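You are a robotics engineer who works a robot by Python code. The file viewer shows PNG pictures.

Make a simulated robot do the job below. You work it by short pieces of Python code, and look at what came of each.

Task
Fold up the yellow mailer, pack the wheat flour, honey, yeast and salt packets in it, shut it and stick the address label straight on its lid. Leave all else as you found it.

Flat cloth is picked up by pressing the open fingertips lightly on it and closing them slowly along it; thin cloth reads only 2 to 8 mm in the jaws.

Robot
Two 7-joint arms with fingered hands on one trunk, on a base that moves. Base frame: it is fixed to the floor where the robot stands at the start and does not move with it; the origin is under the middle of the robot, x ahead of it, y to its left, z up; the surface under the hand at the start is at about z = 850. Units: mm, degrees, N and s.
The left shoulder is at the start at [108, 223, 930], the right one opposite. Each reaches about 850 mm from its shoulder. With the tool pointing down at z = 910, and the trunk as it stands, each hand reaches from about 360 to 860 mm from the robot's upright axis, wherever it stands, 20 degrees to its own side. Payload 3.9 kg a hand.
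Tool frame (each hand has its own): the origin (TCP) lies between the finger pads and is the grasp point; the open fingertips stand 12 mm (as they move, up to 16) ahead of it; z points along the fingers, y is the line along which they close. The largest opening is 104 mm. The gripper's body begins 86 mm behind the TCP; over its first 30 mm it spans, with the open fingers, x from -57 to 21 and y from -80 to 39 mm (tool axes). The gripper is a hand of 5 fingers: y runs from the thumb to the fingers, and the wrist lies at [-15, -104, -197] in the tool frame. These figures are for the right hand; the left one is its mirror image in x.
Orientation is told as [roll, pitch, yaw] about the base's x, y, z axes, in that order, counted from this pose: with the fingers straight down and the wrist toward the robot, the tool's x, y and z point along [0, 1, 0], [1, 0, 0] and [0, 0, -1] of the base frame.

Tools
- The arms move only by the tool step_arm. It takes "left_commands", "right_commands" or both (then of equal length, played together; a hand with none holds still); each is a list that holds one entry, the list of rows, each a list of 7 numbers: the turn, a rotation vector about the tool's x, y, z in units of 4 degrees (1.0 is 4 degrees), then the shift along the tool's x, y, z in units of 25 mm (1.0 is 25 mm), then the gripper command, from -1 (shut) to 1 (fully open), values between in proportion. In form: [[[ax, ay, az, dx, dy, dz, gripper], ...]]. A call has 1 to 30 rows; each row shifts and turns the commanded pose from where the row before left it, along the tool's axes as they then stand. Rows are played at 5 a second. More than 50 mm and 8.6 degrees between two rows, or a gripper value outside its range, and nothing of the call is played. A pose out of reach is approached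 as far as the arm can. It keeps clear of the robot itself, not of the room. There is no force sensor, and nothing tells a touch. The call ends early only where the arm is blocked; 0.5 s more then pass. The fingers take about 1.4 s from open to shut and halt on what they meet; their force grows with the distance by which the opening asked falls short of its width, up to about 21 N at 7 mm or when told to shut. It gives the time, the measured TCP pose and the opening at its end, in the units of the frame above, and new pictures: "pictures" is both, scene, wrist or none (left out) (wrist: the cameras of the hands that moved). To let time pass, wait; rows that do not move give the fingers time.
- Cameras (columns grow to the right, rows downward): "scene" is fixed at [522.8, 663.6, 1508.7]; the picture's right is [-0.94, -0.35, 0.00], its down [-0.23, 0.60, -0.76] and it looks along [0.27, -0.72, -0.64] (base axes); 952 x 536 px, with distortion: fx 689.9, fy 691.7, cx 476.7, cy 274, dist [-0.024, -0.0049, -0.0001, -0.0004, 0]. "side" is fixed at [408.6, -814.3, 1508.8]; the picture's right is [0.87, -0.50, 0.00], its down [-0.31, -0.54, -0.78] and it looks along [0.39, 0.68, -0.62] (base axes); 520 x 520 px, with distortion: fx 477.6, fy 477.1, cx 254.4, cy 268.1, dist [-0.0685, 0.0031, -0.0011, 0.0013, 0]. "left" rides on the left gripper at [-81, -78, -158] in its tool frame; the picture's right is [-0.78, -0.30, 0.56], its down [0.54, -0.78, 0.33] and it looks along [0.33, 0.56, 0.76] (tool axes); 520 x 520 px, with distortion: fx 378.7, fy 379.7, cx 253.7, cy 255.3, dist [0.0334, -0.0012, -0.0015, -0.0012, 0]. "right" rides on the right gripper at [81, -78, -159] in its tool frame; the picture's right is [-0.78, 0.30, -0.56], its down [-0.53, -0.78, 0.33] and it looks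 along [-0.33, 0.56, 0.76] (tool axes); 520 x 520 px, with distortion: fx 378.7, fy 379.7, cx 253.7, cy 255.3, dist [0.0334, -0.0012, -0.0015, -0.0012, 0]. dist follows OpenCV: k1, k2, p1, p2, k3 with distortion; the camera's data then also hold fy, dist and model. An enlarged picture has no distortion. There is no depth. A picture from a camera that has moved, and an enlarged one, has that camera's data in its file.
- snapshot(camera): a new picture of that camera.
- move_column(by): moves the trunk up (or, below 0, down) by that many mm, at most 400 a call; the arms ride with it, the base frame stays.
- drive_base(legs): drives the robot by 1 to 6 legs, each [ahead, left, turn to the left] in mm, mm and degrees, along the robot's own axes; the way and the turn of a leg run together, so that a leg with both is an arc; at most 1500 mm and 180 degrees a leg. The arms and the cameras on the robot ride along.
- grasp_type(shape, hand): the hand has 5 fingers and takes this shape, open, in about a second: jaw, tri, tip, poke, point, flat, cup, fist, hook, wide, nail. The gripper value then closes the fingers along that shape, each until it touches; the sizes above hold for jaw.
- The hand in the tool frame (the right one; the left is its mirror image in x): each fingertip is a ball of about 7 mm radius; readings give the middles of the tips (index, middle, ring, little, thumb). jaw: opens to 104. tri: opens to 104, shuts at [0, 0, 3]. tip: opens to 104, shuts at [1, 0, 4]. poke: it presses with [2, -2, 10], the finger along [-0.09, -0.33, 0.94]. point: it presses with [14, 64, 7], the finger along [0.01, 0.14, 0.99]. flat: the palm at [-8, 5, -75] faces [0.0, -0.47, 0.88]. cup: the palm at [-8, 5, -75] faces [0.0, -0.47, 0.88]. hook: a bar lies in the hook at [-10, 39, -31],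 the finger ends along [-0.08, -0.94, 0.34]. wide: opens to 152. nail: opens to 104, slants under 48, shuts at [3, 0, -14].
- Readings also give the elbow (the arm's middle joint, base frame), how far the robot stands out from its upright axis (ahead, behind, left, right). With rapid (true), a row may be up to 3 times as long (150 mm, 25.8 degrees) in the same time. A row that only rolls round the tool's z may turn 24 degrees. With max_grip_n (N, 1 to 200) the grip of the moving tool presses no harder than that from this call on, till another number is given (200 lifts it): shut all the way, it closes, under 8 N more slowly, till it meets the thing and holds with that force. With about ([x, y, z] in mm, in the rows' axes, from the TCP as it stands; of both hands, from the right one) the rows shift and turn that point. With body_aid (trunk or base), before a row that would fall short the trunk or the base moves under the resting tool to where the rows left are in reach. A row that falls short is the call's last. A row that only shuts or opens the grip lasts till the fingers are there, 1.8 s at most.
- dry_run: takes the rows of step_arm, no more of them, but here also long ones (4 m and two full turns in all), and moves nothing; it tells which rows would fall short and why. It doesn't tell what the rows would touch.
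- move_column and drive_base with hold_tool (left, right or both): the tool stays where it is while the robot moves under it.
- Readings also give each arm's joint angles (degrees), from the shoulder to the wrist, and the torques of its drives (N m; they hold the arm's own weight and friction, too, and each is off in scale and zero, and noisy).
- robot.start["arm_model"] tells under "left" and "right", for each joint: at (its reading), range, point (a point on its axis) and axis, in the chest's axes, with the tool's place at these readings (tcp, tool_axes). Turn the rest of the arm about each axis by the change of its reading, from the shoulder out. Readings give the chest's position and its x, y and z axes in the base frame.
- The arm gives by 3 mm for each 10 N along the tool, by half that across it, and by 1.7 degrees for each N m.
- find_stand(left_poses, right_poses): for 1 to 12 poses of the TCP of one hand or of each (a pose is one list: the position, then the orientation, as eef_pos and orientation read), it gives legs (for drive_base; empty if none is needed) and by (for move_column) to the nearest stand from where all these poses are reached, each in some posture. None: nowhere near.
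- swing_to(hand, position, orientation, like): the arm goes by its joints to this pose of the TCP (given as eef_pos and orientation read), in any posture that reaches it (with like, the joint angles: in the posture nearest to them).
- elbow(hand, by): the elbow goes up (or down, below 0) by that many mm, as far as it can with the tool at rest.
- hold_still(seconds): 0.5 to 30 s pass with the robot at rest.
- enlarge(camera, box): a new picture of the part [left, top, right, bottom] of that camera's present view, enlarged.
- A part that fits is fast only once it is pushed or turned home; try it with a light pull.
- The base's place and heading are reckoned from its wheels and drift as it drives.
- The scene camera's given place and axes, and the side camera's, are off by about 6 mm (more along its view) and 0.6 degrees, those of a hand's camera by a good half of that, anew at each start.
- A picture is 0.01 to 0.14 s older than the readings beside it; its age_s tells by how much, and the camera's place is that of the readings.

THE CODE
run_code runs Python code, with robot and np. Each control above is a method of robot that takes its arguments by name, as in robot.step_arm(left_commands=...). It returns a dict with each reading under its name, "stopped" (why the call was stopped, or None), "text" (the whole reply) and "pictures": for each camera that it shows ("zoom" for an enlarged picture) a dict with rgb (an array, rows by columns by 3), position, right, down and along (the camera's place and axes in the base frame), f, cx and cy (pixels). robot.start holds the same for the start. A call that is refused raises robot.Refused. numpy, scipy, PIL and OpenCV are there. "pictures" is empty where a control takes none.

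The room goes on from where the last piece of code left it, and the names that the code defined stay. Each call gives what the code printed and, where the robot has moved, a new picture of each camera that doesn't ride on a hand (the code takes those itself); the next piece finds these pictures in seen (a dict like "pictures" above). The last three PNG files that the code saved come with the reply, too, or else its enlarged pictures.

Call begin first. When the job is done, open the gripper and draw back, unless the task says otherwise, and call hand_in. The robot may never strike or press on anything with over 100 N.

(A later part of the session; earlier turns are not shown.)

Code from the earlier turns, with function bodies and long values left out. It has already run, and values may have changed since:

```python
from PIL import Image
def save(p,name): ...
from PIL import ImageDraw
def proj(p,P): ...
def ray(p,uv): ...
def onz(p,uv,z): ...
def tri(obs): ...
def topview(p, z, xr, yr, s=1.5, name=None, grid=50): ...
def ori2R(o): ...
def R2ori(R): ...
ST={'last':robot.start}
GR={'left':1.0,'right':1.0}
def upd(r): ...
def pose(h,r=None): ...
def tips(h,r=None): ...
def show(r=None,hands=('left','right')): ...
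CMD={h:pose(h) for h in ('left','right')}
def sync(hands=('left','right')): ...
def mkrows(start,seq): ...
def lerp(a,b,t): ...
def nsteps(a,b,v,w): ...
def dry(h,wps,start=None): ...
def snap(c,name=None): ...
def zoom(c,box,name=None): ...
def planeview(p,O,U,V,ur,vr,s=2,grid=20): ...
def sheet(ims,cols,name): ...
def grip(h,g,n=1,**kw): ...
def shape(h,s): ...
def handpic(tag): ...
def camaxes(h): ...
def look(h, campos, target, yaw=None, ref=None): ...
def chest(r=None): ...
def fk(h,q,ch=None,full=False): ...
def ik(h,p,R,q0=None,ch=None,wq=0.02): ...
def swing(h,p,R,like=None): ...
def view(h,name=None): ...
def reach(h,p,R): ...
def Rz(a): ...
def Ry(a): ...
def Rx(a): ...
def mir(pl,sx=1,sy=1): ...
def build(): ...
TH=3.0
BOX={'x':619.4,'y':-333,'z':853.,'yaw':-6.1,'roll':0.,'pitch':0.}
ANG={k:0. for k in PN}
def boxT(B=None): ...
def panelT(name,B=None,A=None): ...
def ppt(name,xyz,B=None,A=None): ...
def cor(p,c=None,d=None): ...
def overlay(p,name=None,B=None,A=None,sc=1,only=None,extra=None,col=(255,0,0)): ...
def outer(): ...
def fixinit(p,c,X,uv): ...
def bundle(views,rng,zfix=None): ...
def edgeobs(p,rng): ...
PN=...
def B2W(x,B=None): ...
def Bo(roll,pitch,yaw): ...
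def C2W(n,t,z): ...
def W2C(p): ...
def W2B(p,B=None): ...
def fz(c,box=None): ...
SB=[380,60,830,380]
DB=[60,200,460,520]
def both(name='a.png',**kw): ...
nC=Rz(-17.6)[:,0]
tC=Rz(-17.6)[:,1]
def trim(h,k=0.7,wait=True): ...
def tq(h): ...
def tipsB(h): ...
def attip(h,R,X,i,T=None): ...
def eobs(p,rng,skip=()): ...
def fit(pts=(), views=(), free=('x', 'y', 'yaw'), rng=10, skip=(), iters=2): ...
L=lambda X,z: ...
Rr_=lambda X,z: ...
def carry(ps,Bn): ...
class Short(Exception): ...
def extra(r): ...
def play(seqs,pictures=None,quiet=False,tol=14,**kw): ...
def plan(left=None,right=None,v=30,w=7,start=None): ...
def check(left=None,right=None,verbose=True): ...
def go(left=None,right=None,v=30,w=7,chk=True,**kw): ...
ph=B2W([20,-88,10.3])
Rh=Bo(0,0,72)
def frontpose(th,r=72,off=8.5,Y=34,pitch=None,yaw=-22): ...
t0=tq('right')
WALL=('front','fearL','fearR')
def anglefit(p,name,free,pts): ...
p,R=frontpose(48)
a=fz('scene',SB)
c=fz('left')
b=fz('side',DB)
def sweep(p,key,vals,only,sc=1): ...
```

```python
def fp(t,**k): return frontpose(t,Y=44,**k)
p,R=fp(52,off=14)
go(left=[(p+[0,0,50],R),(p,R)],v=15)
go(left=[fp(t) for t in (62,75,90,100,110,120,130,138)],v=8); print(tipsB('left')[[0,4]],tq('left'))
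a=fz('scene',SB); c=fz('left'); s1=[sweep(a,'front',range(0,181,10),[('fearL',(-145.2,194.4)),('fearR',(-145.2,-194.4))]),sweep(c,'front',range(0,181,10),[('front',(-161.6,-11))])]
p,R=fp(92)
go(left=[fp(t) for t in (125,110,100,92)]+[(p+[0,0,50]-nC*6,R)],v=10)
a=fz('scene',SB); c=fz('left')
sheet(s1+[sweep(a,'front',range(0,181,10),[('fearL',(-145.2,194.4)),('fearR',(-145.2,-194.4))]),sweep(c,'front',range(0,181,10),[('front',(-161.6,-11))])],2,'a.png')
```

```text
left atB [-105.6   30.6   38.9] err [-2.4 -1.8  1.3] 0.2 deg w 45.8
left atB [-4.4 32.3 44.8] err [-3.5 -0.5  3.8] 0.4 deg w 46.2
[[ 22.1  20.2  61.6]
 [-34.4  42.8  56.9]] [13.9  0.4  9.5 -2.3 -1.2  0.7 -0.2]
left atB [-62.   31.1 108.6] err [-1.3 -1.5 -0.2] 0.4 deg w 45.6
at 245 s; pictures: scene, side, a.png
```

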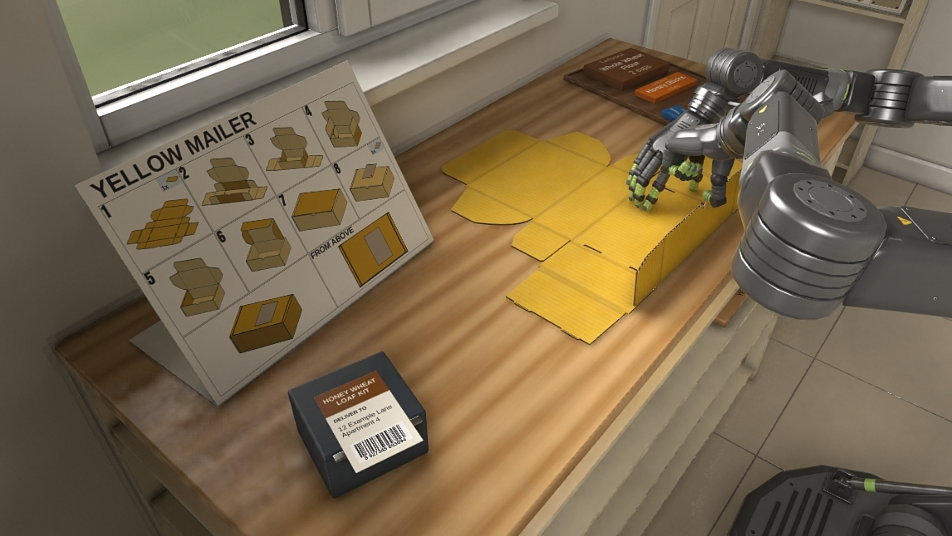

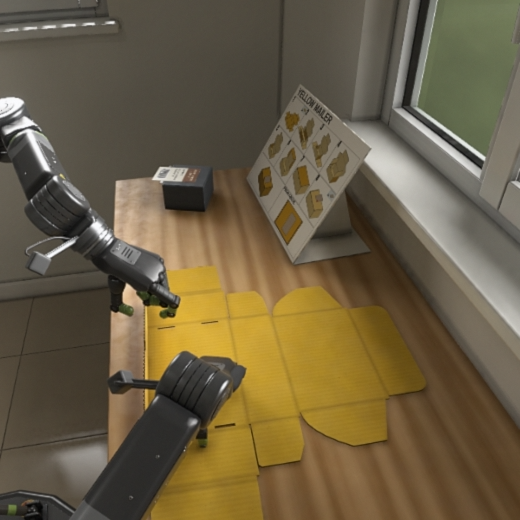

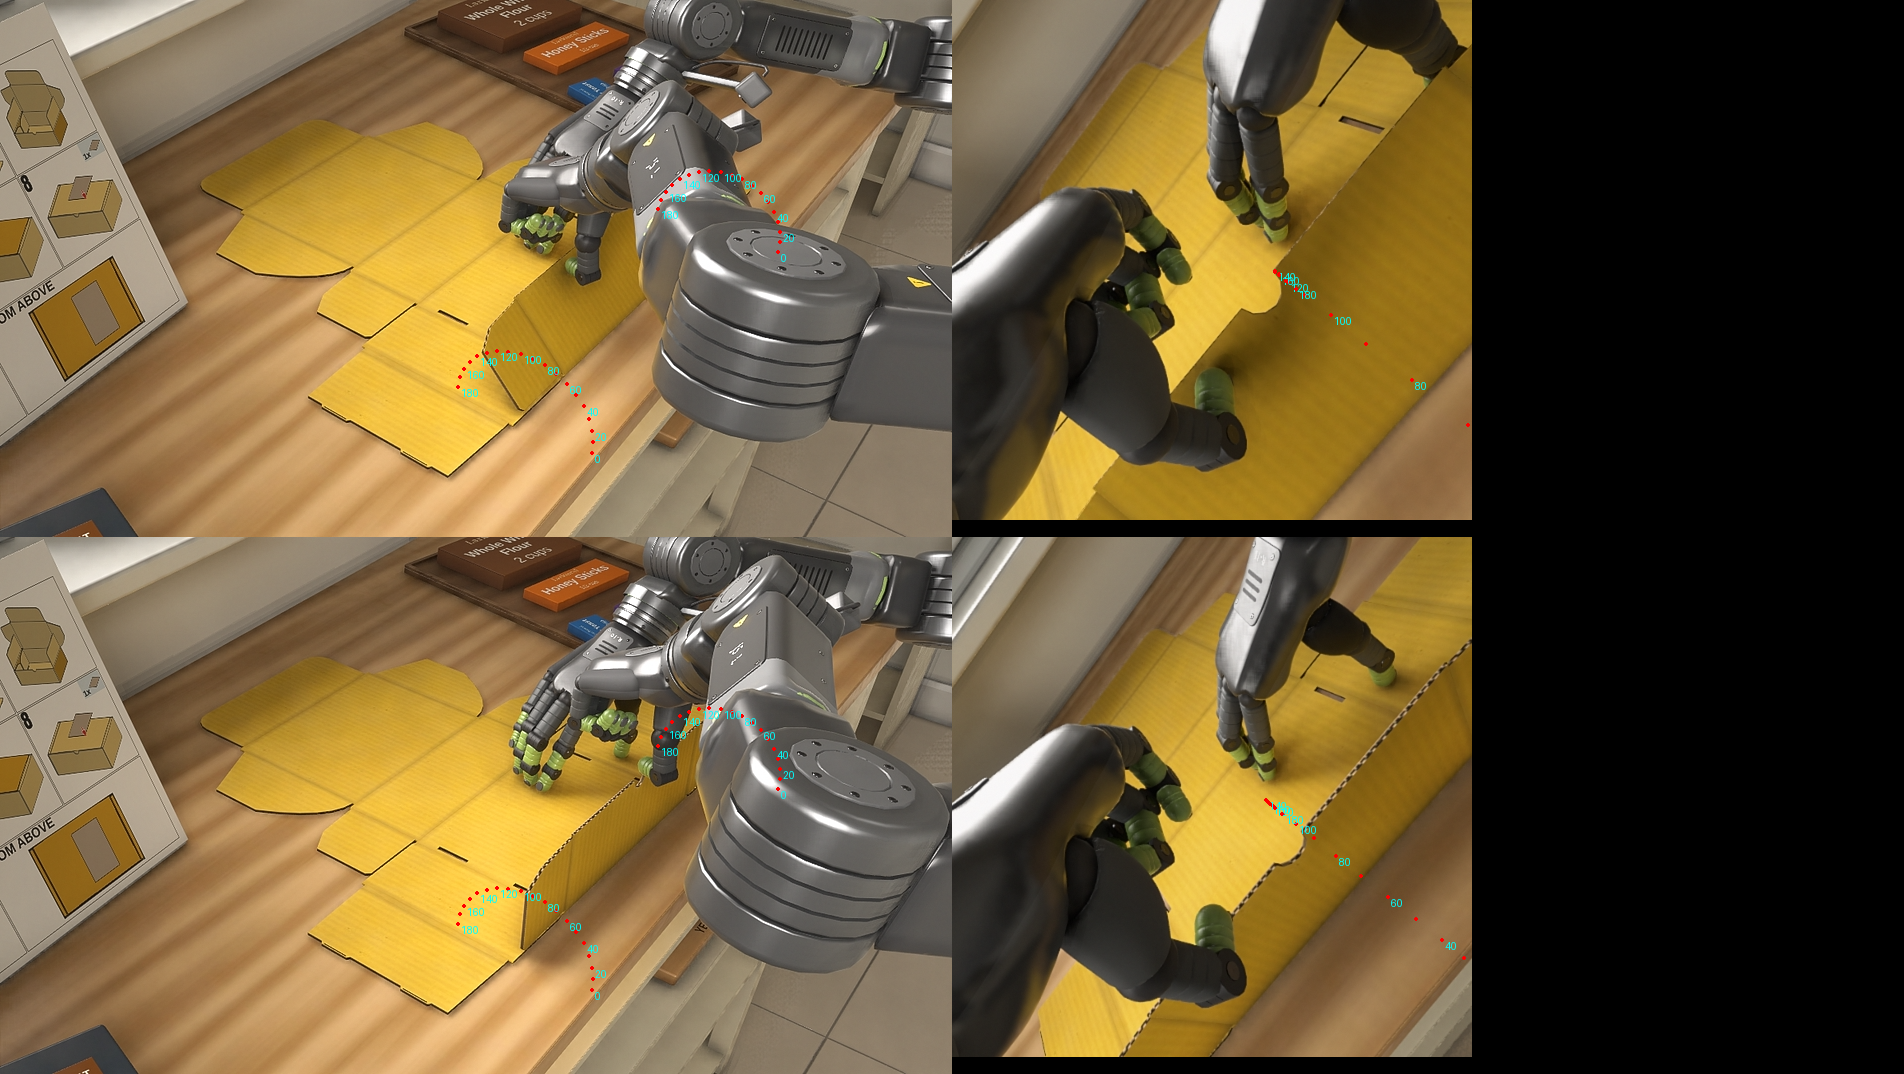

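```python
from matplotlib.path import Path as MPath
```

```text
Traceback (most recent call last):
  File "code42", line 2, in <module>
    from matplotlib.path import Path as MPath
ModuleNotFoundError: No module named 'matplotlib'
at 245 s; pictures: none, as the robot has not moved
```

```python
def lin(w,ws,vals): 
    vals=np.array(vals,float); return np.array([np.interp(w,ws,vals[:,k]) for k in range(vals.shape[1])])
def handchains(shape,g):
    w=(g+1)*52.; W=[0,52,104]
    X=[6,-11,-27,-43]; MC=[(6,28,-82),(-11,32,-79),(-28,29,-78),(-45,22,-79)]
    curl=lambda i:[MC[i],(X[i]+2,31-2*i,-29-2*i),(X[i]+2,1-2*i,-30-3*i),(X[i]+2,-4-i,-44-6*i)]
    def jawf(i):
        if i==0: J=[lin(w,W,[(13,-34),(40,-35),(43,-37)]),lin(w,W,[(6,-10),(37,-10),(51,-13)]),lin(w,W,[(6,4),(33,4),(59,3)])]
        elif i<3: J=[lin(w,W,[(29,-29),(50,-34),(61,-42)]),lin(w,W,[(15,-5),(43,-8),(63,-13)])-[0,3*(i-1)],lin(w,W,[(6,4),(33,4),(59,4)])-[0,4*(i-1)]]
        else: J=[lin(w,W,[(15,-42),(35,-44),(48,-50)]),lin(w,W,[(10,-24),(36,-26),(55,-33)]),lin(w,W,[(8,-12),(36,-12),(57,-19)])]
        return [MC[i]]+[(X[i],*j) for j in J]
    thj=[(5,-30,-98),(2,*lin(w,W,[(-30,-49),(-44,-48),(-45,-48)])),(0,*lin(w,W,[(-20,-15),(-45.5,-15),(-55.5,-19)])),(0,*lin(w,W,[(-7,3),(-34,4),(-59,2)]))]
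    if shape=='jaw': F=[jawf(i) for i in range(4)]; T=thj
    elif shape=='wide':
        k=w/104; F=[]
        for i in range(4):
            a=np.array(jawf(i),float); b=np.array([MC[i],(X[i],68,-58),(X[i],83,-32),(X[i],87,-13-(16 if i==3 else 0))],float); F.append(a+(b-a)*max(0,k*152-104)/48 if k*152>104 else a)
        T=[(5,-30,-98),(2,-50,-52),(4,-72,-25),(6,-85,-12)]
    elif shape=='tip': F=[jawf(0)]+[curl(i) for i in (1,2,3)]; T=thj
    elif shape=='nail':
        if w>50: F=[jawf(0)]+[curl(i) for i in (1,2,3)]; T=thj
        else:
            y=w/2+7; F=[[MC[0],(3,y+27,-42),(2,y+16,-20),(2,y,-14.3)]]+[curl(i) for i in (1,2,3)]; T=[(5,-30,-98),(2,-(y+20)*0.7-11,-54),(1,-y-20.5,-20.5),(1,-y,-15)]
    elif shape=='poke': F=[[MC[0],(5,15,-33),(4,6,-9),(3,1,3.5)]]+[curl(i) for i in (1,2,3)]; T=[(5,-30,-98),(8,-40,-48),(9,-18.5,-24),(9.4,1,-38)]
    elif shape=='point': F=[[MC[0],(10,52,-42),(12,62,-18),(13.5,66,-1)]]+[curl(i) for i in (1,2,3)]; T=[(8,-30,-99),(22,-15,-52),(22,12,-33.6),(19,32,-26)]
    elif shape=='fist': F=[curl(i) for i in range(4)]; T=[(8,-30,-99),(20,-25,-52),(21,-2,-28),(19.8,20,-19.4)]
    elif shape=='flat':
        E=[(12.5,97.7,-26),(-11,105,-19.4),(-32.6,98,-24.5),(-54.5,75,-35.7)]; F=[[np.array(MC[i])+(np.array(E[i])-MC[i])*t for t in (0,.5,.78,1)] for i in range(4)]; T=[(10,-30,-98),(32,8,-74),(38,36,-58),(42.4,56.4,-47)]
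    return F,T
def handsph(h,shape,g):
    F,T=handchains(shape,g); S=[]; N=[]
    def seg(a,b,r0,r1,nm,st=5):
        a=np.array(a,float);b=np.array(b,float); n=max(1,int(np.linalg.norm(b-a)/st))
        for t in np.linspace(0,1,n+1): S.append([*(a+(b-a)*t),r0+(r1-r0)*t]); N.append(nm)
    for nm,f in zip(('index','middle','ring','little'),F):
        seg(f[0],f[1],10,8,nm+'1'); seg(f[1],f[2],8,7.5,nm+'2'); seg(f[2],f[3],7.5,7,nm+'3')
    seg(T[0],T[1],13,11,'thumb1'); seg(T[1],T[2],9,8.5,'thumb2'); seg(T[2],T[3],8,7,'thumb3')
    for x in (4,-11,-26,-42): seg((x*0.7-5,-45,-122),(x,20,-86),17,14,'palm',8)
    seg((-15,-52,-130),(-15,-75,-160),33,36,'flange',10); seg((-15,-104,-197),(-15,-104,-197),52,52,'wrist'); seg((20,-80,-162),(81,-82,-166),8,8,'stalk'); seg((84,-84,-168),(84,-84,-168),24,24,'cam')
    S=np.array(S)
    if h=='left': S[:,0]*=-1
    return S,np.array(N)
def polyd(k,X,B=None,A=None):
    R,t=panelT(k,B,A); L=(X-t)@R; pl=np.array(PN[k][3],float); a=pl; b=np.roll(pl,-1,0); e=b-a
    d=L[:,None,:2]-a[None]; u=np.clip((d*e).sum(2)/(e*e).sum(1),0,1); d2=np.linalg.norm(d-u[...,None]*e,axis=2).min(1)
    y=L[:,1:2]; cond=(a[:,1]>y)!=(b[:,1]>y); xi=a[:,0]+(y-a[:,1])*e[:,0]/np.where(e[:,1]==0,1,e[:,1]); ins=((cond&(L[:,:1]<xi)).sum(1)%2)==1
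    dz=np.maximum(np.abs(L[:,2]+TH/2)-TH/2,0); return np.hypot(np.where(ins,0,d2),dz),L[:,2]+TH/2
def wsph(h,ps,shape=None,g=None):
    S,N=handsph(h,shape or ST['last'][h+'_shape'],GR[h] if g is None else g); return S[:,:3]@ps[1].T+ps[0],S[:,3],N
def clear(h,ps,shape=None,g=None,A=None,B=None,lim=6,other=None):
    X,r,N=wsph(h,ps,shape,g); out=[]
    for k in PN:
        d,side=polyd(k,X,B,A); d=d-r
        for nm in sorted(set(N[d<lim])):
            m=np.where(N==nm)[0]; j=m[np.argmin(d[m])]; out.append('%s-%s%s %.0f'%(nm,k,'(in)' if side[j]>0 else '(out)',d[j]))
    C=W2C(X); on=C[:,0]>502.6; d=np.where(on,X[:,2]-850.3,np.hypot(502.6-C[:,0],np.maximum(X[:,2]-850.3,0)))-r
    for nm in sorted(set(N[d<lim])): out.append('%s-table %.0f'%(nm,d[N==nm].min()))
    if other is not None:
        D=np.linalg.norm(X[:,None]-other[0][None],axis=2)-r[:,None]-other[1][None]; i,j=np.unravel_index(D.argmin(),D.shape)
        if D[i,j]<lim+12: out.append('%s-OTHER %s %.0f'%(N[i],other[2][j],D[i,j]))
    return out
upd(robot.hold_still(seconds=20))
a=fz('scene',SB); b=fz('side',DB); ANG['front']=95; fit(views=[a,b],rng=8,iters=2,skip=WALL)
z=fz('scene',[590,200,710,330]); 
sheet([overlay(z),overlay(a,extra=np.vstack([wsph(h,pose(h))[0][::3] for h in('left','right')]))],2,'a.png')
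print(clear('right',pose('right')))
```

```text
{'x': 583.7, 'y': -298.1, 'yaw': -20.0} n [84, 91] med res 0.14 
['index3-base(in) 1', 'middle3-base(in) 0', 'ring3-base(in) 4', 'thumb3-sideR(in) -1', 'index3-table 4', 'middle3-table 3', 'thumb3-table 2']
at 268 s; pictures: scene, side, a.png
```

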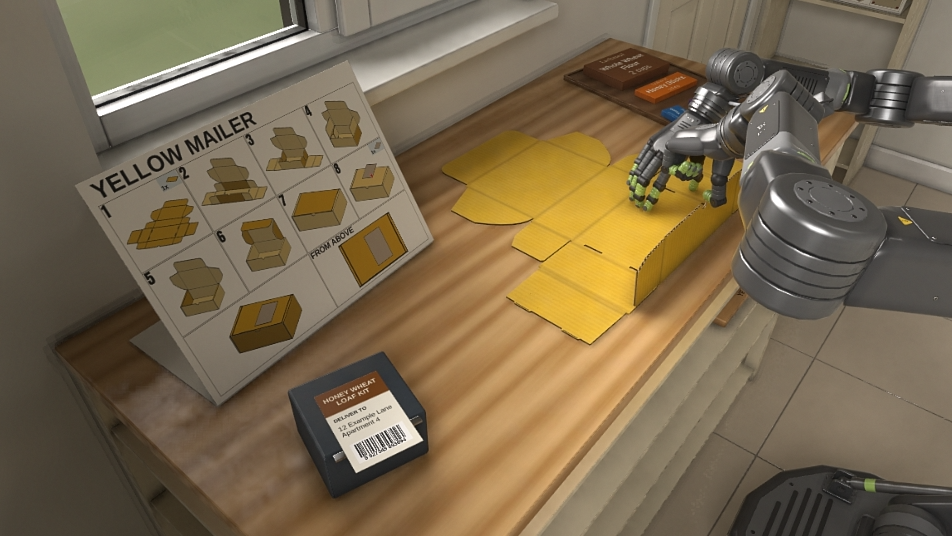

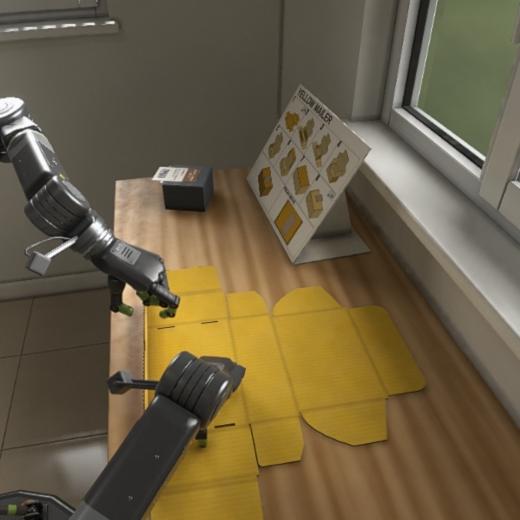

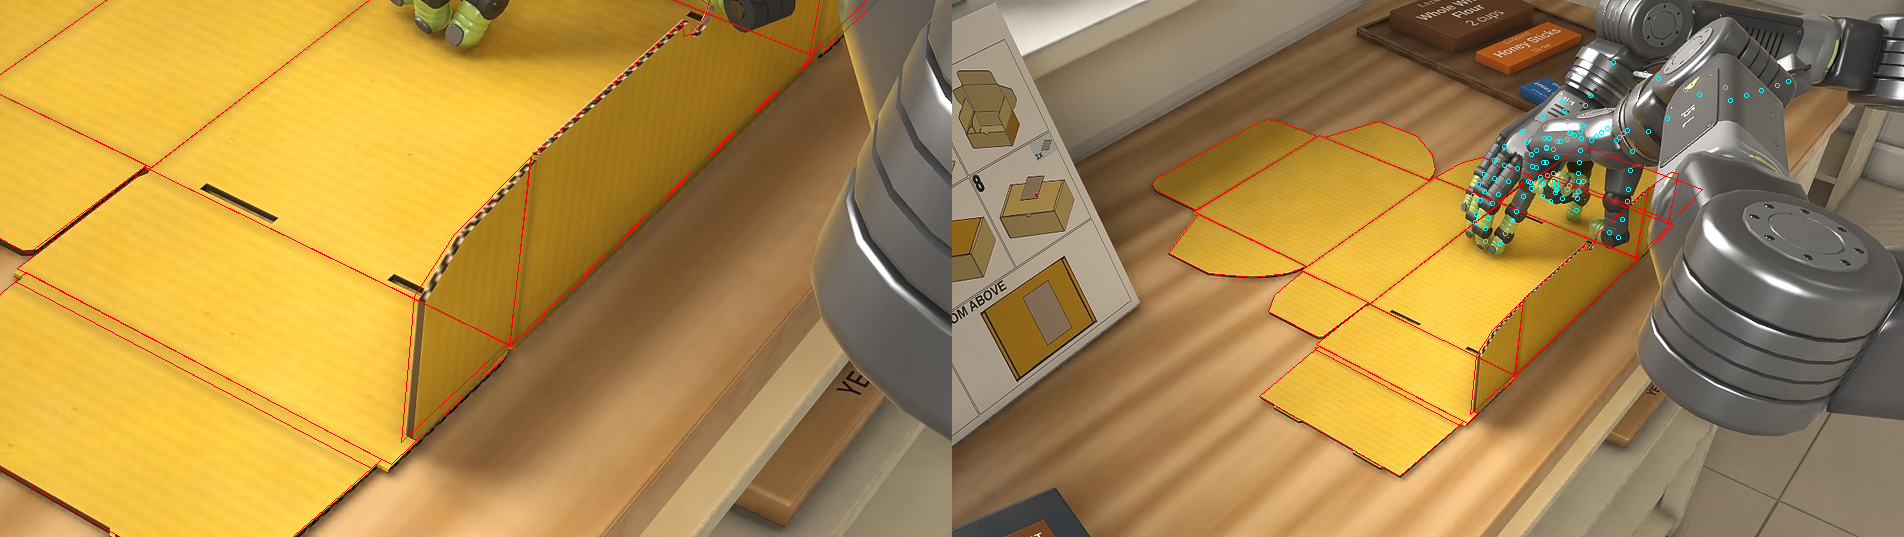

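```python
def up(h,dz,**k): return go(**{h:(CMD[h][0]+[0,0,dz],None)},**k)
go(right=[(CMD['right'][0]+[0,0,20],None),(CMD['right'][0]+[0,0,125],None)],left=[(CMD['left'][0]+[0,0,30],None),(B2W([-40,300,170]),Bo(0,-15,-40))])
shape('left','flat'); grip('left',-1)
def wallpinch(depth=44,Y=5,pitch=None,lift=0):
    X=ppt('front',(-161.6+depth,Y,-1.5)); return X+[0,0,lift],Bo(0,ANG['front']-90 if pitch is None else pitch,0)
p,R=wallpinch(pitch=-2)
print(clear('right',(p,R),'jaw',0),clear('right',(p,R),'jaw',-0.95))
go(right=[(p+[0,0,85],R,0),(p+[0,0,55],R,0)]); trim('right')
go(right=(p,R),v=15); save(fz('right'),'b.png')
```

```text
left atB [-40.2 299.3 171.1] err [-0.2 -0.7  1.1] 0.3 deg w 45.6
right atB [ 17.6 -91.9 123.9] err [-0.5 -1.4  0.6] 0.2 deg w 102.9
[] ['index1-front(in) 1', 'index2-front(in) -3', 'index3-front(in) -3', 'little1-front(in) 1', 'little2-front(in) -1', 'little3-front(in) -1', 'middle3-front(in) -1', 'ring3-front(in) -1', 'thumb3-front(out) -1']
right atB [-76.4   5.2  92.1] err [-0.2  0.2  0.7] 0.3 deg w 51.6
right atB [-76.4   5.1  37.8] err [-0.2  0.1  1.4] 0.5 deg w 51.7
at 280 s; pictures: scene, side, b.png
```

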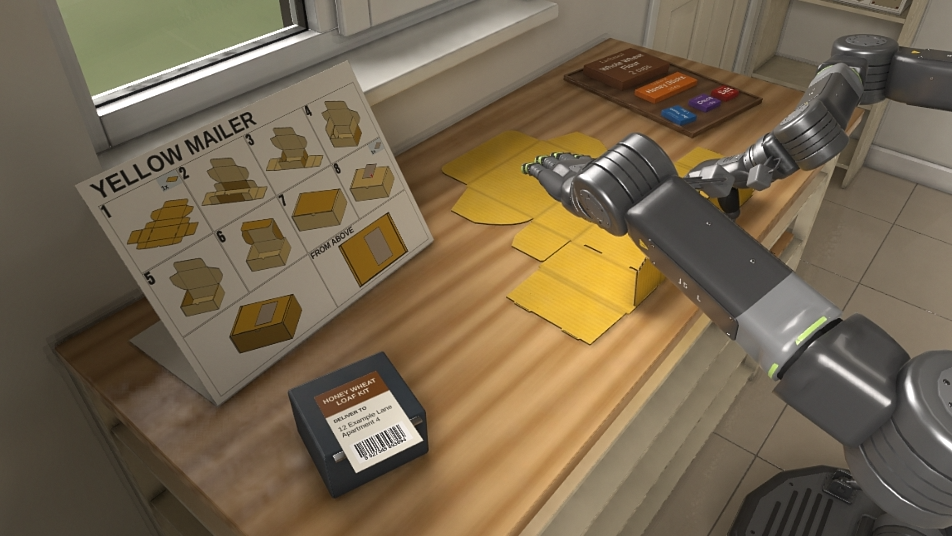

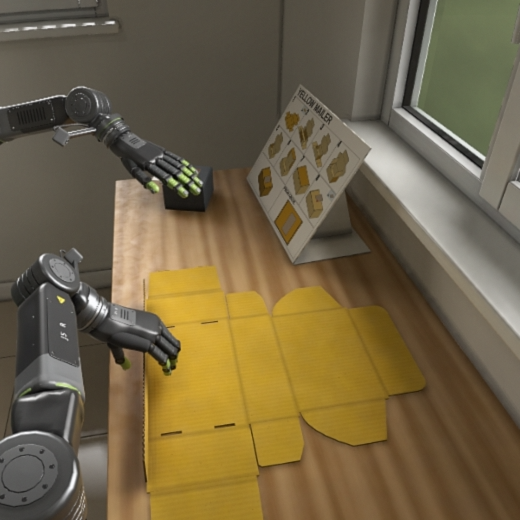

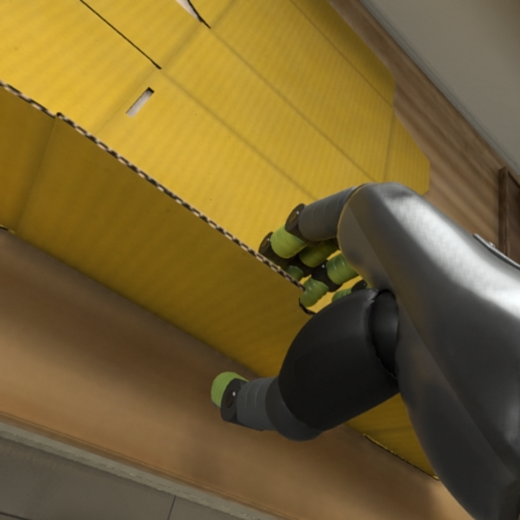

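```python
r=grip('right',-1); print(r['right_width'],r['right_fingertips'])
p0,Rp=CMD['right']; PIN0=(p0.copy(),Rp.copy()); BOX0=dict(BOX)
def pinchpose(dn,dz,pitch,dyaw=0,dt=0):
    piv=B2W([-79.5,0,0],BOX0); Q=Rz(BOX0['yaw']+dyaw)@Ry(pitch)@Rz(-BOX0['yaw'])
    return piv+Q@(PIN0[0]-piv)+nC*dn+tC*dt+[0,0,dz],Q@PIN0[1]
go(right=[pinchpose(-5,12,-5),pinchpose(-20,35,-15,2.4),pinchpose(-30,50,-24,2.4)],v=8,w=3)
a=fz('scene',SB); b=fz('side',DB); sheet([Image.fromarray(a['rgb']),Image.fromarray(b['rgb'])],2,'a.png'); save(fz('right'),'b.png'); save(fz('left'),'c.png')
```

```text
0.8 [[5.1, 2.6, 4.8], [-11.4, 3.9, 2.4], [-26.7, 3.3, -0.5], [-42.8, 2.9, -11.6], [0.0, -9.3, 1.9]]
right atB [-122.     2.9   85.6] err [-0.5 -0.3  1. ] 0.4 deg w 0.0
at 285 s; pictures: scene, side, a.png, b.png, c.png
```

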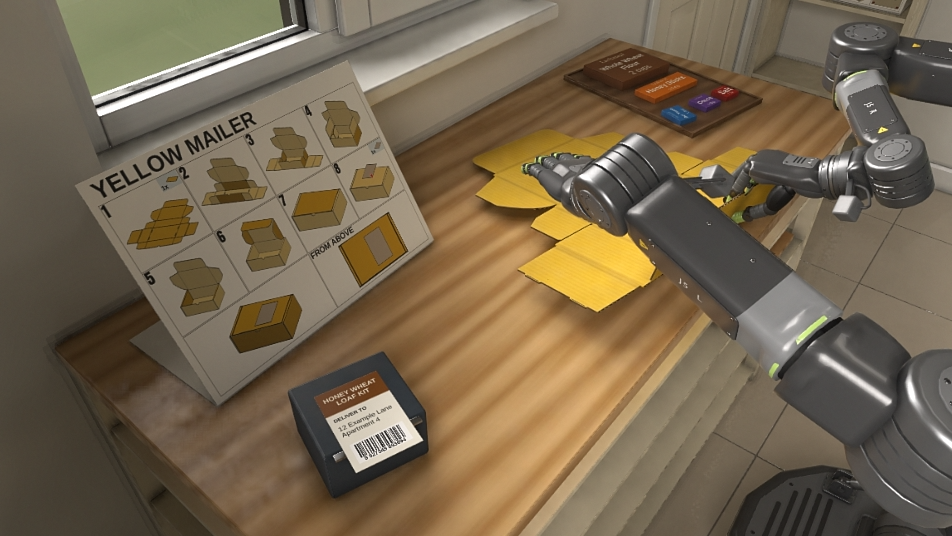

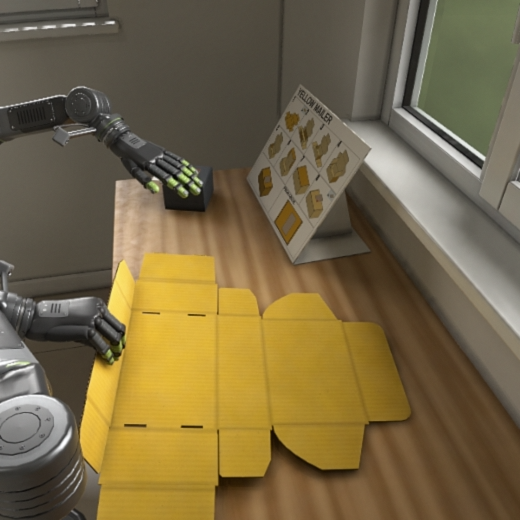

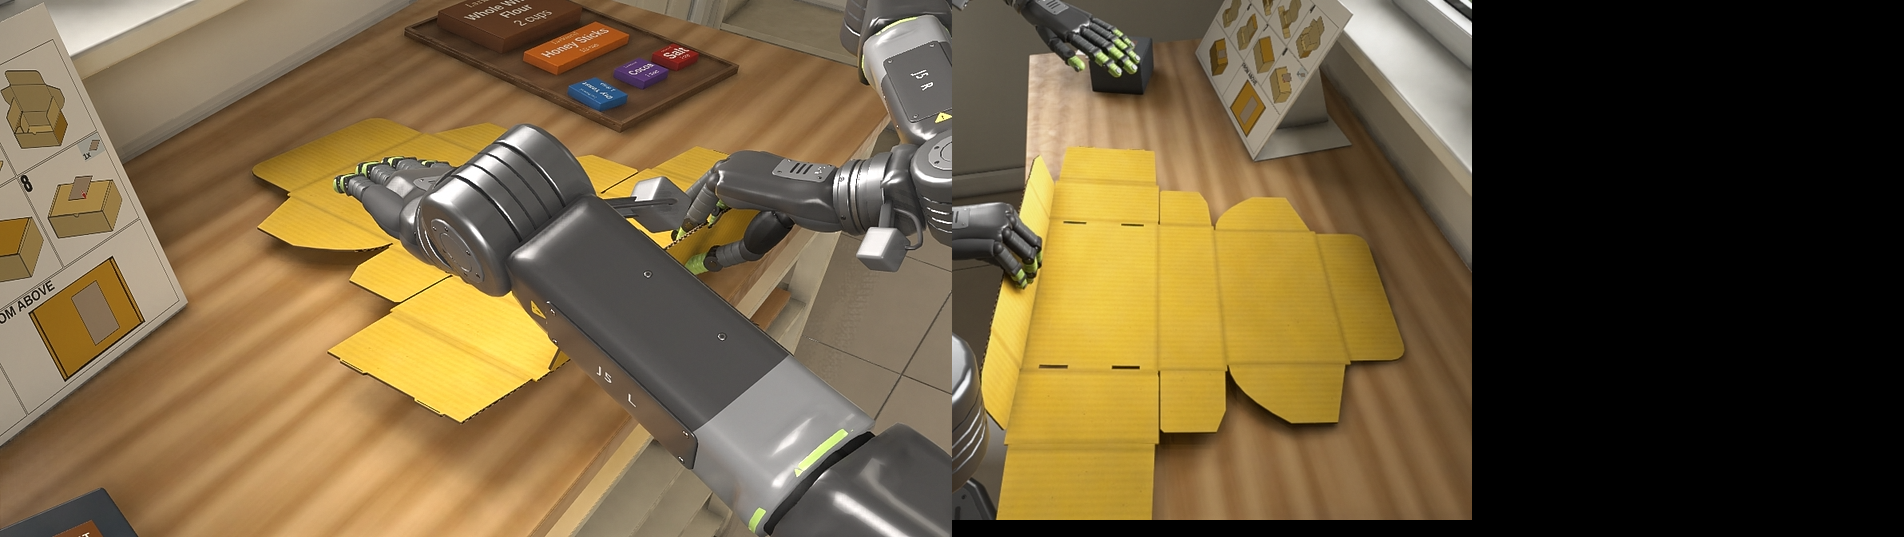

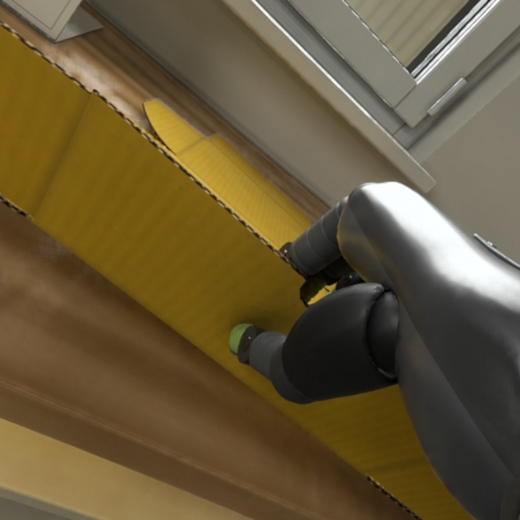

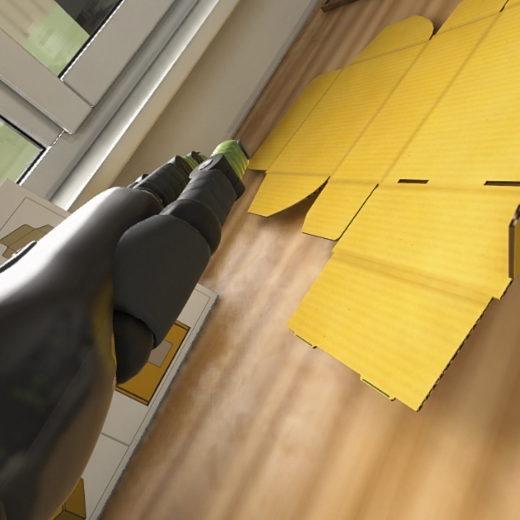

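```python
c=fz('left')
BOX.update(x=BOX0['x']-28,y=BOX0['y']+9,z=900,yaw=-17.6); ANG.update(front=68,back=-7,lid=-4)
def DBo(u,v): return (u-952,v)
S1,S2=(42,117),(-42,117)
pts=[(b,'base',(42,117),DBo(1132,225)),(b,'base',(-42,117),DBo(1075,222)),(b,'base',(42,-117),DBo(1126,367)),(b,'base',(-42,-117),DBo(1053,367)),
(b,'dustR',(283,-186.4),DBo(1339,422)),(b,'dustL',(283,186.4),DBo(1295,198)),(b,'tuck',(316,-107.4),DBo(1351,361)),(b,'bearR',(83,-194.4),DBo(1161,432)),(b,'innerL',(73.3,295),DBo(1157,150)),
(a,'dustL',(283,186.4),(258,228)),(a,'innerL',(73.3,295),(327,352)),(a,'innerL',(-73.3,295),(461,421)),(c,'dustL',(283,186.4),(248,211)),(c,'innerL',(73.3,295),(287,325)),(c,'innerL',(-73.3,295),(417,410))]
FREE=('x','y','z','yaw','pitch','roll','back','lid','sideL')
fit(pts=pts,free=FREE); fit(views=[a,b,c],pts=pts,free=FREE+('tuck','dustL','front'),rng=8)
sheet([overlay(a),overlay(b),overlay(c)],3,'a.png')
for k,x in (('bearL',(83,194)),('bearL',(145,194)),('dustL',(228,186)),('dustL',(283,186)),('lid',(162,111)),('lid',(316,111)),('tuck',(392,0))): print(k,x,W2C(ppt(k,x))-[0,0,853.3])
```

```text
{'x': 545.9, 'y': -298.2, 'z': 895.8, 'yaw': -26.4, 'pitch': 7.0, 'roll': 1.1, 'back': 1.3, 'lid': 0.0, 'sideL': -0.5} n [] med res 0.62 [ 0.8  0.3 -0.3  0.7  0.4  0.2  0.1 -0.8  0.5  0.9 -9.8  1.  -0.6 -0.1  0.7 -0.3 -2.5  2.8  0.6 -1.2  1.1 -0.4  0.2  0.8 -0.6  0.4 -1.4  0.6 -1.3  0.1]
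{'x': 546.1, 'y': -295.7, 'z': 892.2, 'yaw': -26.3, 'pitch': 6.7, 'roll': 2.0, 'back': 1.3, 'lid': 0.5, 'sideL': -0.2, 'tuck': 0.7, 'dustL': -0.2, 'front': 71.3} n [84, 102, 77] med res 0.34 [  0.4   0.   -0.6   0.7  -0.    1.1   0.1   0.3  -1.4   0.8 -10.4  -0.5  -2.1  -0.5  -0.    0.6  -2.9   0.9  -0.7  -1.1  -0.2  -1.1  -0.6   0.9  -1.8   1.2
  -3.7   1.8  -3.1   2.9]
bearL (83, 194) [721.6  62.2  36.1]
bearL (145, 194) [782.6  52.8  30.3]
dustL (228, 186) [863.1  32.3  22.5]
dustL (283, 186) [917.2  23.9  17.8]
lid (162, 111) [786.4 -31.7  25.7]
lid (316, 111) [938.  -55.2  12.6]
tuck (392, 0) [ 995.6 -176.4    3.1]
at 285 s; pictures: none, as the robot has not moved
```

```python
go(right=[pinchpose(-30,105,-22,10.5)],v=8,w=2)
a=fz('scene',SB); b=fz('side',DB); c=fz('left')
BOX.update(z=BOX['z']+46,pitch=12,yaw=-18); w=B2W([-79.5,0,0]); w0=B2W([-79.5,0,0],BOX0)+nC*-30; BOX['x']+=w0[0]-w[0]; BOX['y']+=w0[1]-w[1]; ANG['front']=66
fit(views=[a,b,c],free=('x','y','z','yaw','pitch','roll'),rng=20,iters=4,skip=WALL)
sheet([overlay(a),overlay(b),overlay(c)],3,'a.png')
for k,x in (('bearL',(83,194)),('bearL',(145,194)),('dustL',(228,186)),('dustL',(283,186)),('lid',(162,111)),('lid',(316,111)),('tuck',(392,0))): print(k,x,W2C(ppt(k,x))-[0,0,853.3])
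```

```text
right atB [-98.1   5.8  91.2] err [-1.4 -0.4  1. ] 0.3 deg w 0.0
code30:37: RuntimeWarning: invalid value encountered in divide
  u0=proj(p,X); ut=proj(p,X+D)-u0; ut/=np.linalg.norm(ut,axis=1)[:,None]; e=np.array([u for _,u in ob])-u0
{'x': 546.5, 'y': -287.3, 'z': 938.8, 'yaw': -19.6, 'pitch': 13.8, 'roll': 0.9} n [87, 97, 70] med res 0.27 
bearL (83, 194) [696.   82.3  68.8]
bearL (145, 194) [756.5  80.1  55.4]
dustL (228, 186) [837.2  69.2  37.6]
dustL (283, 186) [891.   67.3  26.2]
lid (162, 111) [769.8  -3.4  50.4]
lid (316, 111) [920.3  -8.8  18.4]
tuck (392, 0) [ 990.4 -122.5    1.7]
at 287 s; pictures: scene, side
```

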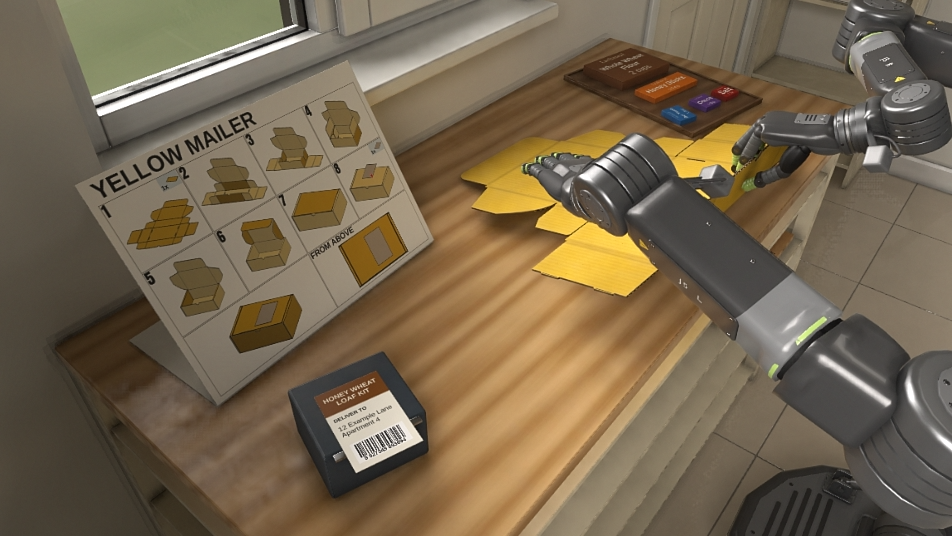

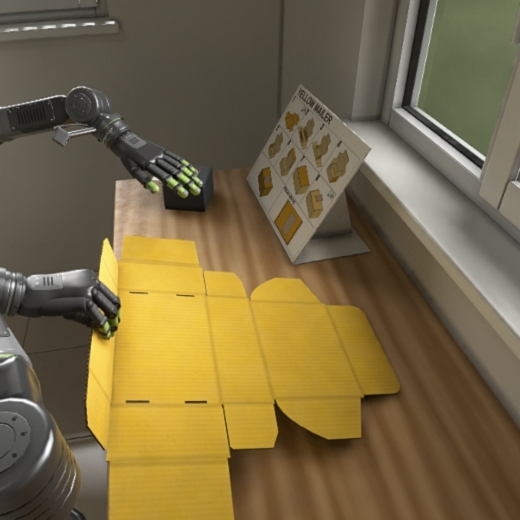

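```python
def Co(roll,pitch,yaw): return Rz(-17.6)@ori2R([roll,pitch,yaw])
TM=np.array(ST['last']['left_fingertips'][1]); print(ST['last']['left_fingertips'])
RF=Co(0,-23,-68); d=Rz(-17.6-68)[:,0]
tipF=C2W(838,22,850.3+10)
e=attip('left',RF,tipF,1,TM); s=(e[0]-d*75,RF)
print(clear('left',e,lim=10)); print(clear('left',s,lim=10)); q=ik('left',*e); print(q, fk('left',q[0],full=True)[2][[3,5]])
print(W2C(wsph('left',s)[0]).max(0), check(left=[(s[0]-d*40+[0,0,110],RF),(s[0]-d*40+[0,0,10],RF),s,e]))
for k in (40,0): print(clear('left',(s[0]-d*k+[0,0,60],RF),lim=10))
```

```text
[[-11.6, 96.6, -23.3], [11.3, 105.8, -18.9], [32.0, 98.2, -24.3], [55.5, 75.0, -35.9], [-40.3, 57.2, -46.5]]
['cam-innerL(out) -5', 'stalk-innerL(out) 10', 'middle1-dustL(out) 9', 'middle2-dustL(out) 9', 'ring1-dustL(out) 8', 'ring2-dustL(out) 7', 'index3-table 6', 'little3-table 6', 'middle2-table 8', 'middle3-table 3', 'ring2-table 10', 'ring3-table 5', 'thumb3-table 10']
['index3-table 6', 'little3-table 6', 'middle2-table 8', 'middle3-table 3', 'ring2-table 10', 'ring3-table 5', 'thumb3-table 10']
(array([  77.9,   17.5,  -72.4,    7.4,  137.6,  -68.4, -100.2]), np.float64(19.15171865979066), np.float64(7.956644213166846)) [[ 448.    22.4 1031.4]
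 [ 740.2   24.5  951.4]]
DRY: 12 rows; left hand would fall short: row 5, 6, 7, 8, 12 (row 5: the arm is stretched; short by 26.0 mm and 4.0 degrees; the last pose is in reach with the trunk moved by -200.0 mm; with body_aid the robot looks for a place from which the rows are in reach)
left fingertips at the last pose, as now bent (base frame): [[780.0, -224.0, 862.0], [804.0, -234.0, 862.0], [824.0, -223.0, 863.0], [845.0, -195.0, 865.0], [749.0, -182.0, 868.0]]
[836.9 336.5 942.3] False
[]
[]
at 287 s; pictures: scene, side
```

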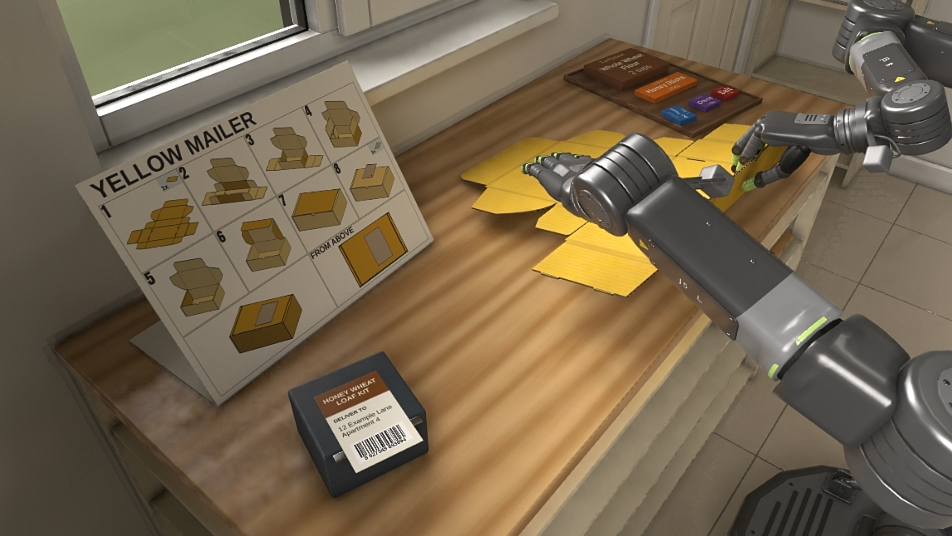

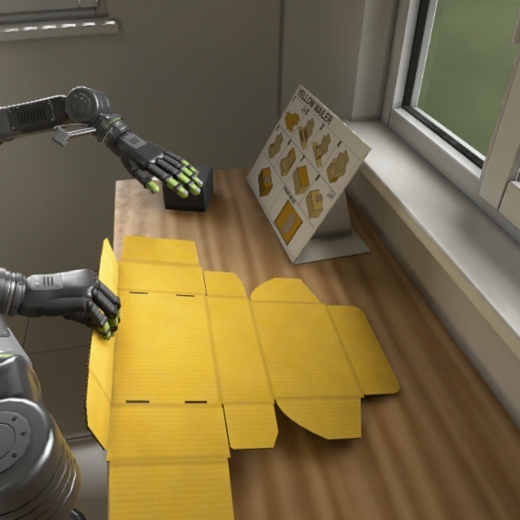

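```python
go(right=[pinchpose(-68,112,-10,12.5,-20)],v=8,w=2)
a=fz('scene',SB); b=fz('side',DB); c=fz('left')
BOX.update(z=BOX['z']+5,pitch=14.6,yaw=-18); BOX['x']+=(-38*nC-20*tC)[0]; BOX['y']+=(-38*nC-20*tC)[1]; ANG['front']=76
fit(views=[a,b,c],free=('x','y','z','yaw','pitch','roll'),rng=20,iters=4,skip=WALL)
fit(views=[a,b,c],free=('x','y','z','yaw','pitch','roll','back','lid'),rng=8,iters=2,skip=WALL)
sheet([overlay(a),overlay(b)],2,'a.png')
for k,x in (('bearL',(83,194)),('bearL',(145,194)),('dustL',(228,186)),('dustL',(283,186)),('lid',(162,111)),('lid',(316,111)),('tuck',(392,0))): print(k,x,W2C(ppt(k,x))-[0,0,853.3])
for yaw in (-66,-70,-74):
    RF=Co(0,-23,yaw); d=Rz(-17.6+yaw)[:,0]
    tipF=C2W(*W2C(ppt('dustL',(238,146)))[:2],850.3+10)
    e=attip('left',RF,tipF,1,TM); s=(e[0]-d*65,RF)
    print(yaw,clear('left',e,lim=10)); print(ik('left',*e),ik('left',*s))
```

```text
right atB [-125.5  -16.1   34.6] err [-1.5 -1.4  0.1] 0.3 deg w 0.0
{'x': 507.5, 'y': -291.2, 'z': 943.5, 'yaw': -16.2, 'pitch': 14.7, 'roll': -0.7} n [87, 85, 67] med res 0.25 
{'x': 507.6, 'y': -291.2, 'z': 943.9, 'yaw': -16.3, 'pitch': 15.0, 'roll': -0.7, 'back': 1.5, 'lid': 0.8} n [88, 83, 66] med res 0.26 
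bearL (83, 194) [646.8  71.7  66.8]
bearL (145, 194) [707.1  73.1  52.4]
dustL (228, 186) [788.1  67.1  33.7]
dustL (283, 186) [841.8  68.3  21.5]
lid (162, 111) [725.8  -9.4  49.4]
lid (316, 111) [876.   -5.9  15.5]
tuck (392, 0) [ 953.2 -115.     0.9]
-66 ['cam-innerL(in) 5', 'index2-dustL(out) 10', 'little3-dustL(out) 7', 'middle1-dustL(out) 5', 'middle2-dustL(out) 5', 'middle3-dustL(out) 10', 'ring1-dustL(out) 9', 'ring2-dustL(out) 3', 'ring3-dustL(out) 5', 'index3-table 6', 'little3-table 6', 'middle2-table 8', 'middle3-table 3', 'ring2-table 10', 'ring3-table 5', 'thumb3-table 10']
(array([ 75.8,  19.3, -62.8,   8. , 129. , -74.6, -99.4]), np.float64(3.4807000871335743), np.float64(1.4824169861041836)) (array([  75.1,   25.2,  -62.7,    8.1,  130.1,  -79.7, -102.2]), np.float64(3.104908651274983), np.float64(1.3402003404736746))
-70 ['index2-dustL(out) 10', 'little3-dustL(out) 6', 'middle1-dustL(out) 4', 'middle2-dustL(out) 4', 'middle3-dustL(out) 9', 'ring1-dustL(out) 8', 'ring2-dustL(out) 3', 'ring3-dustL(out) 4', 'index3-table 6', 'little3-table 6', 'middle2-table 8', 'middle3-table 3', 'ring2-table 10', 'ring3-table 5', 'thumb3-table 10']
(array([  76.6,   19.2,  -67.5,    7.5,  132.9,  -75.2, -101.8]), np.float64(10.131293541604812), np.float64(4.320985148711216)) (array([  76. ,   24.9,  -65.5,    7.5,  131.6,  -79.8, -104.5]), np.float64(11.289968024138222), np.float64(4.867726707236427))
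-74 ['index2-dustL(out) 9', 'little3-dustL(out) 4', 'middle1-dustL(out) 3', 'middle2-dustL(out) 3', 'middle3-dustL(out) 9', 'ring1-dustL(out) 8', 'ring2-dustL(out) 2', 'ring3-dustL(out) 4', 'index3-table 6', 'little3-table 6', 'middle2-table 8', 'middle3-table 3', 'ring2-table 10', 'ring3-table 5', 'thumb3-table 10']
(array([  77.3,   19.2,  -72.1,    7.4,  136.4,  -75.7, -103.9]), np.float64(16.756797307429206), np.float64(7.155346423864478)) (array([  76.9,   24.7,  -70.3,    7.4,  135. ,  -79.5, -106.7]), np.float64(19.44615527345906), np.float64(8.374275557355679))
at 289 s; pictures: scene, side, a.png
```

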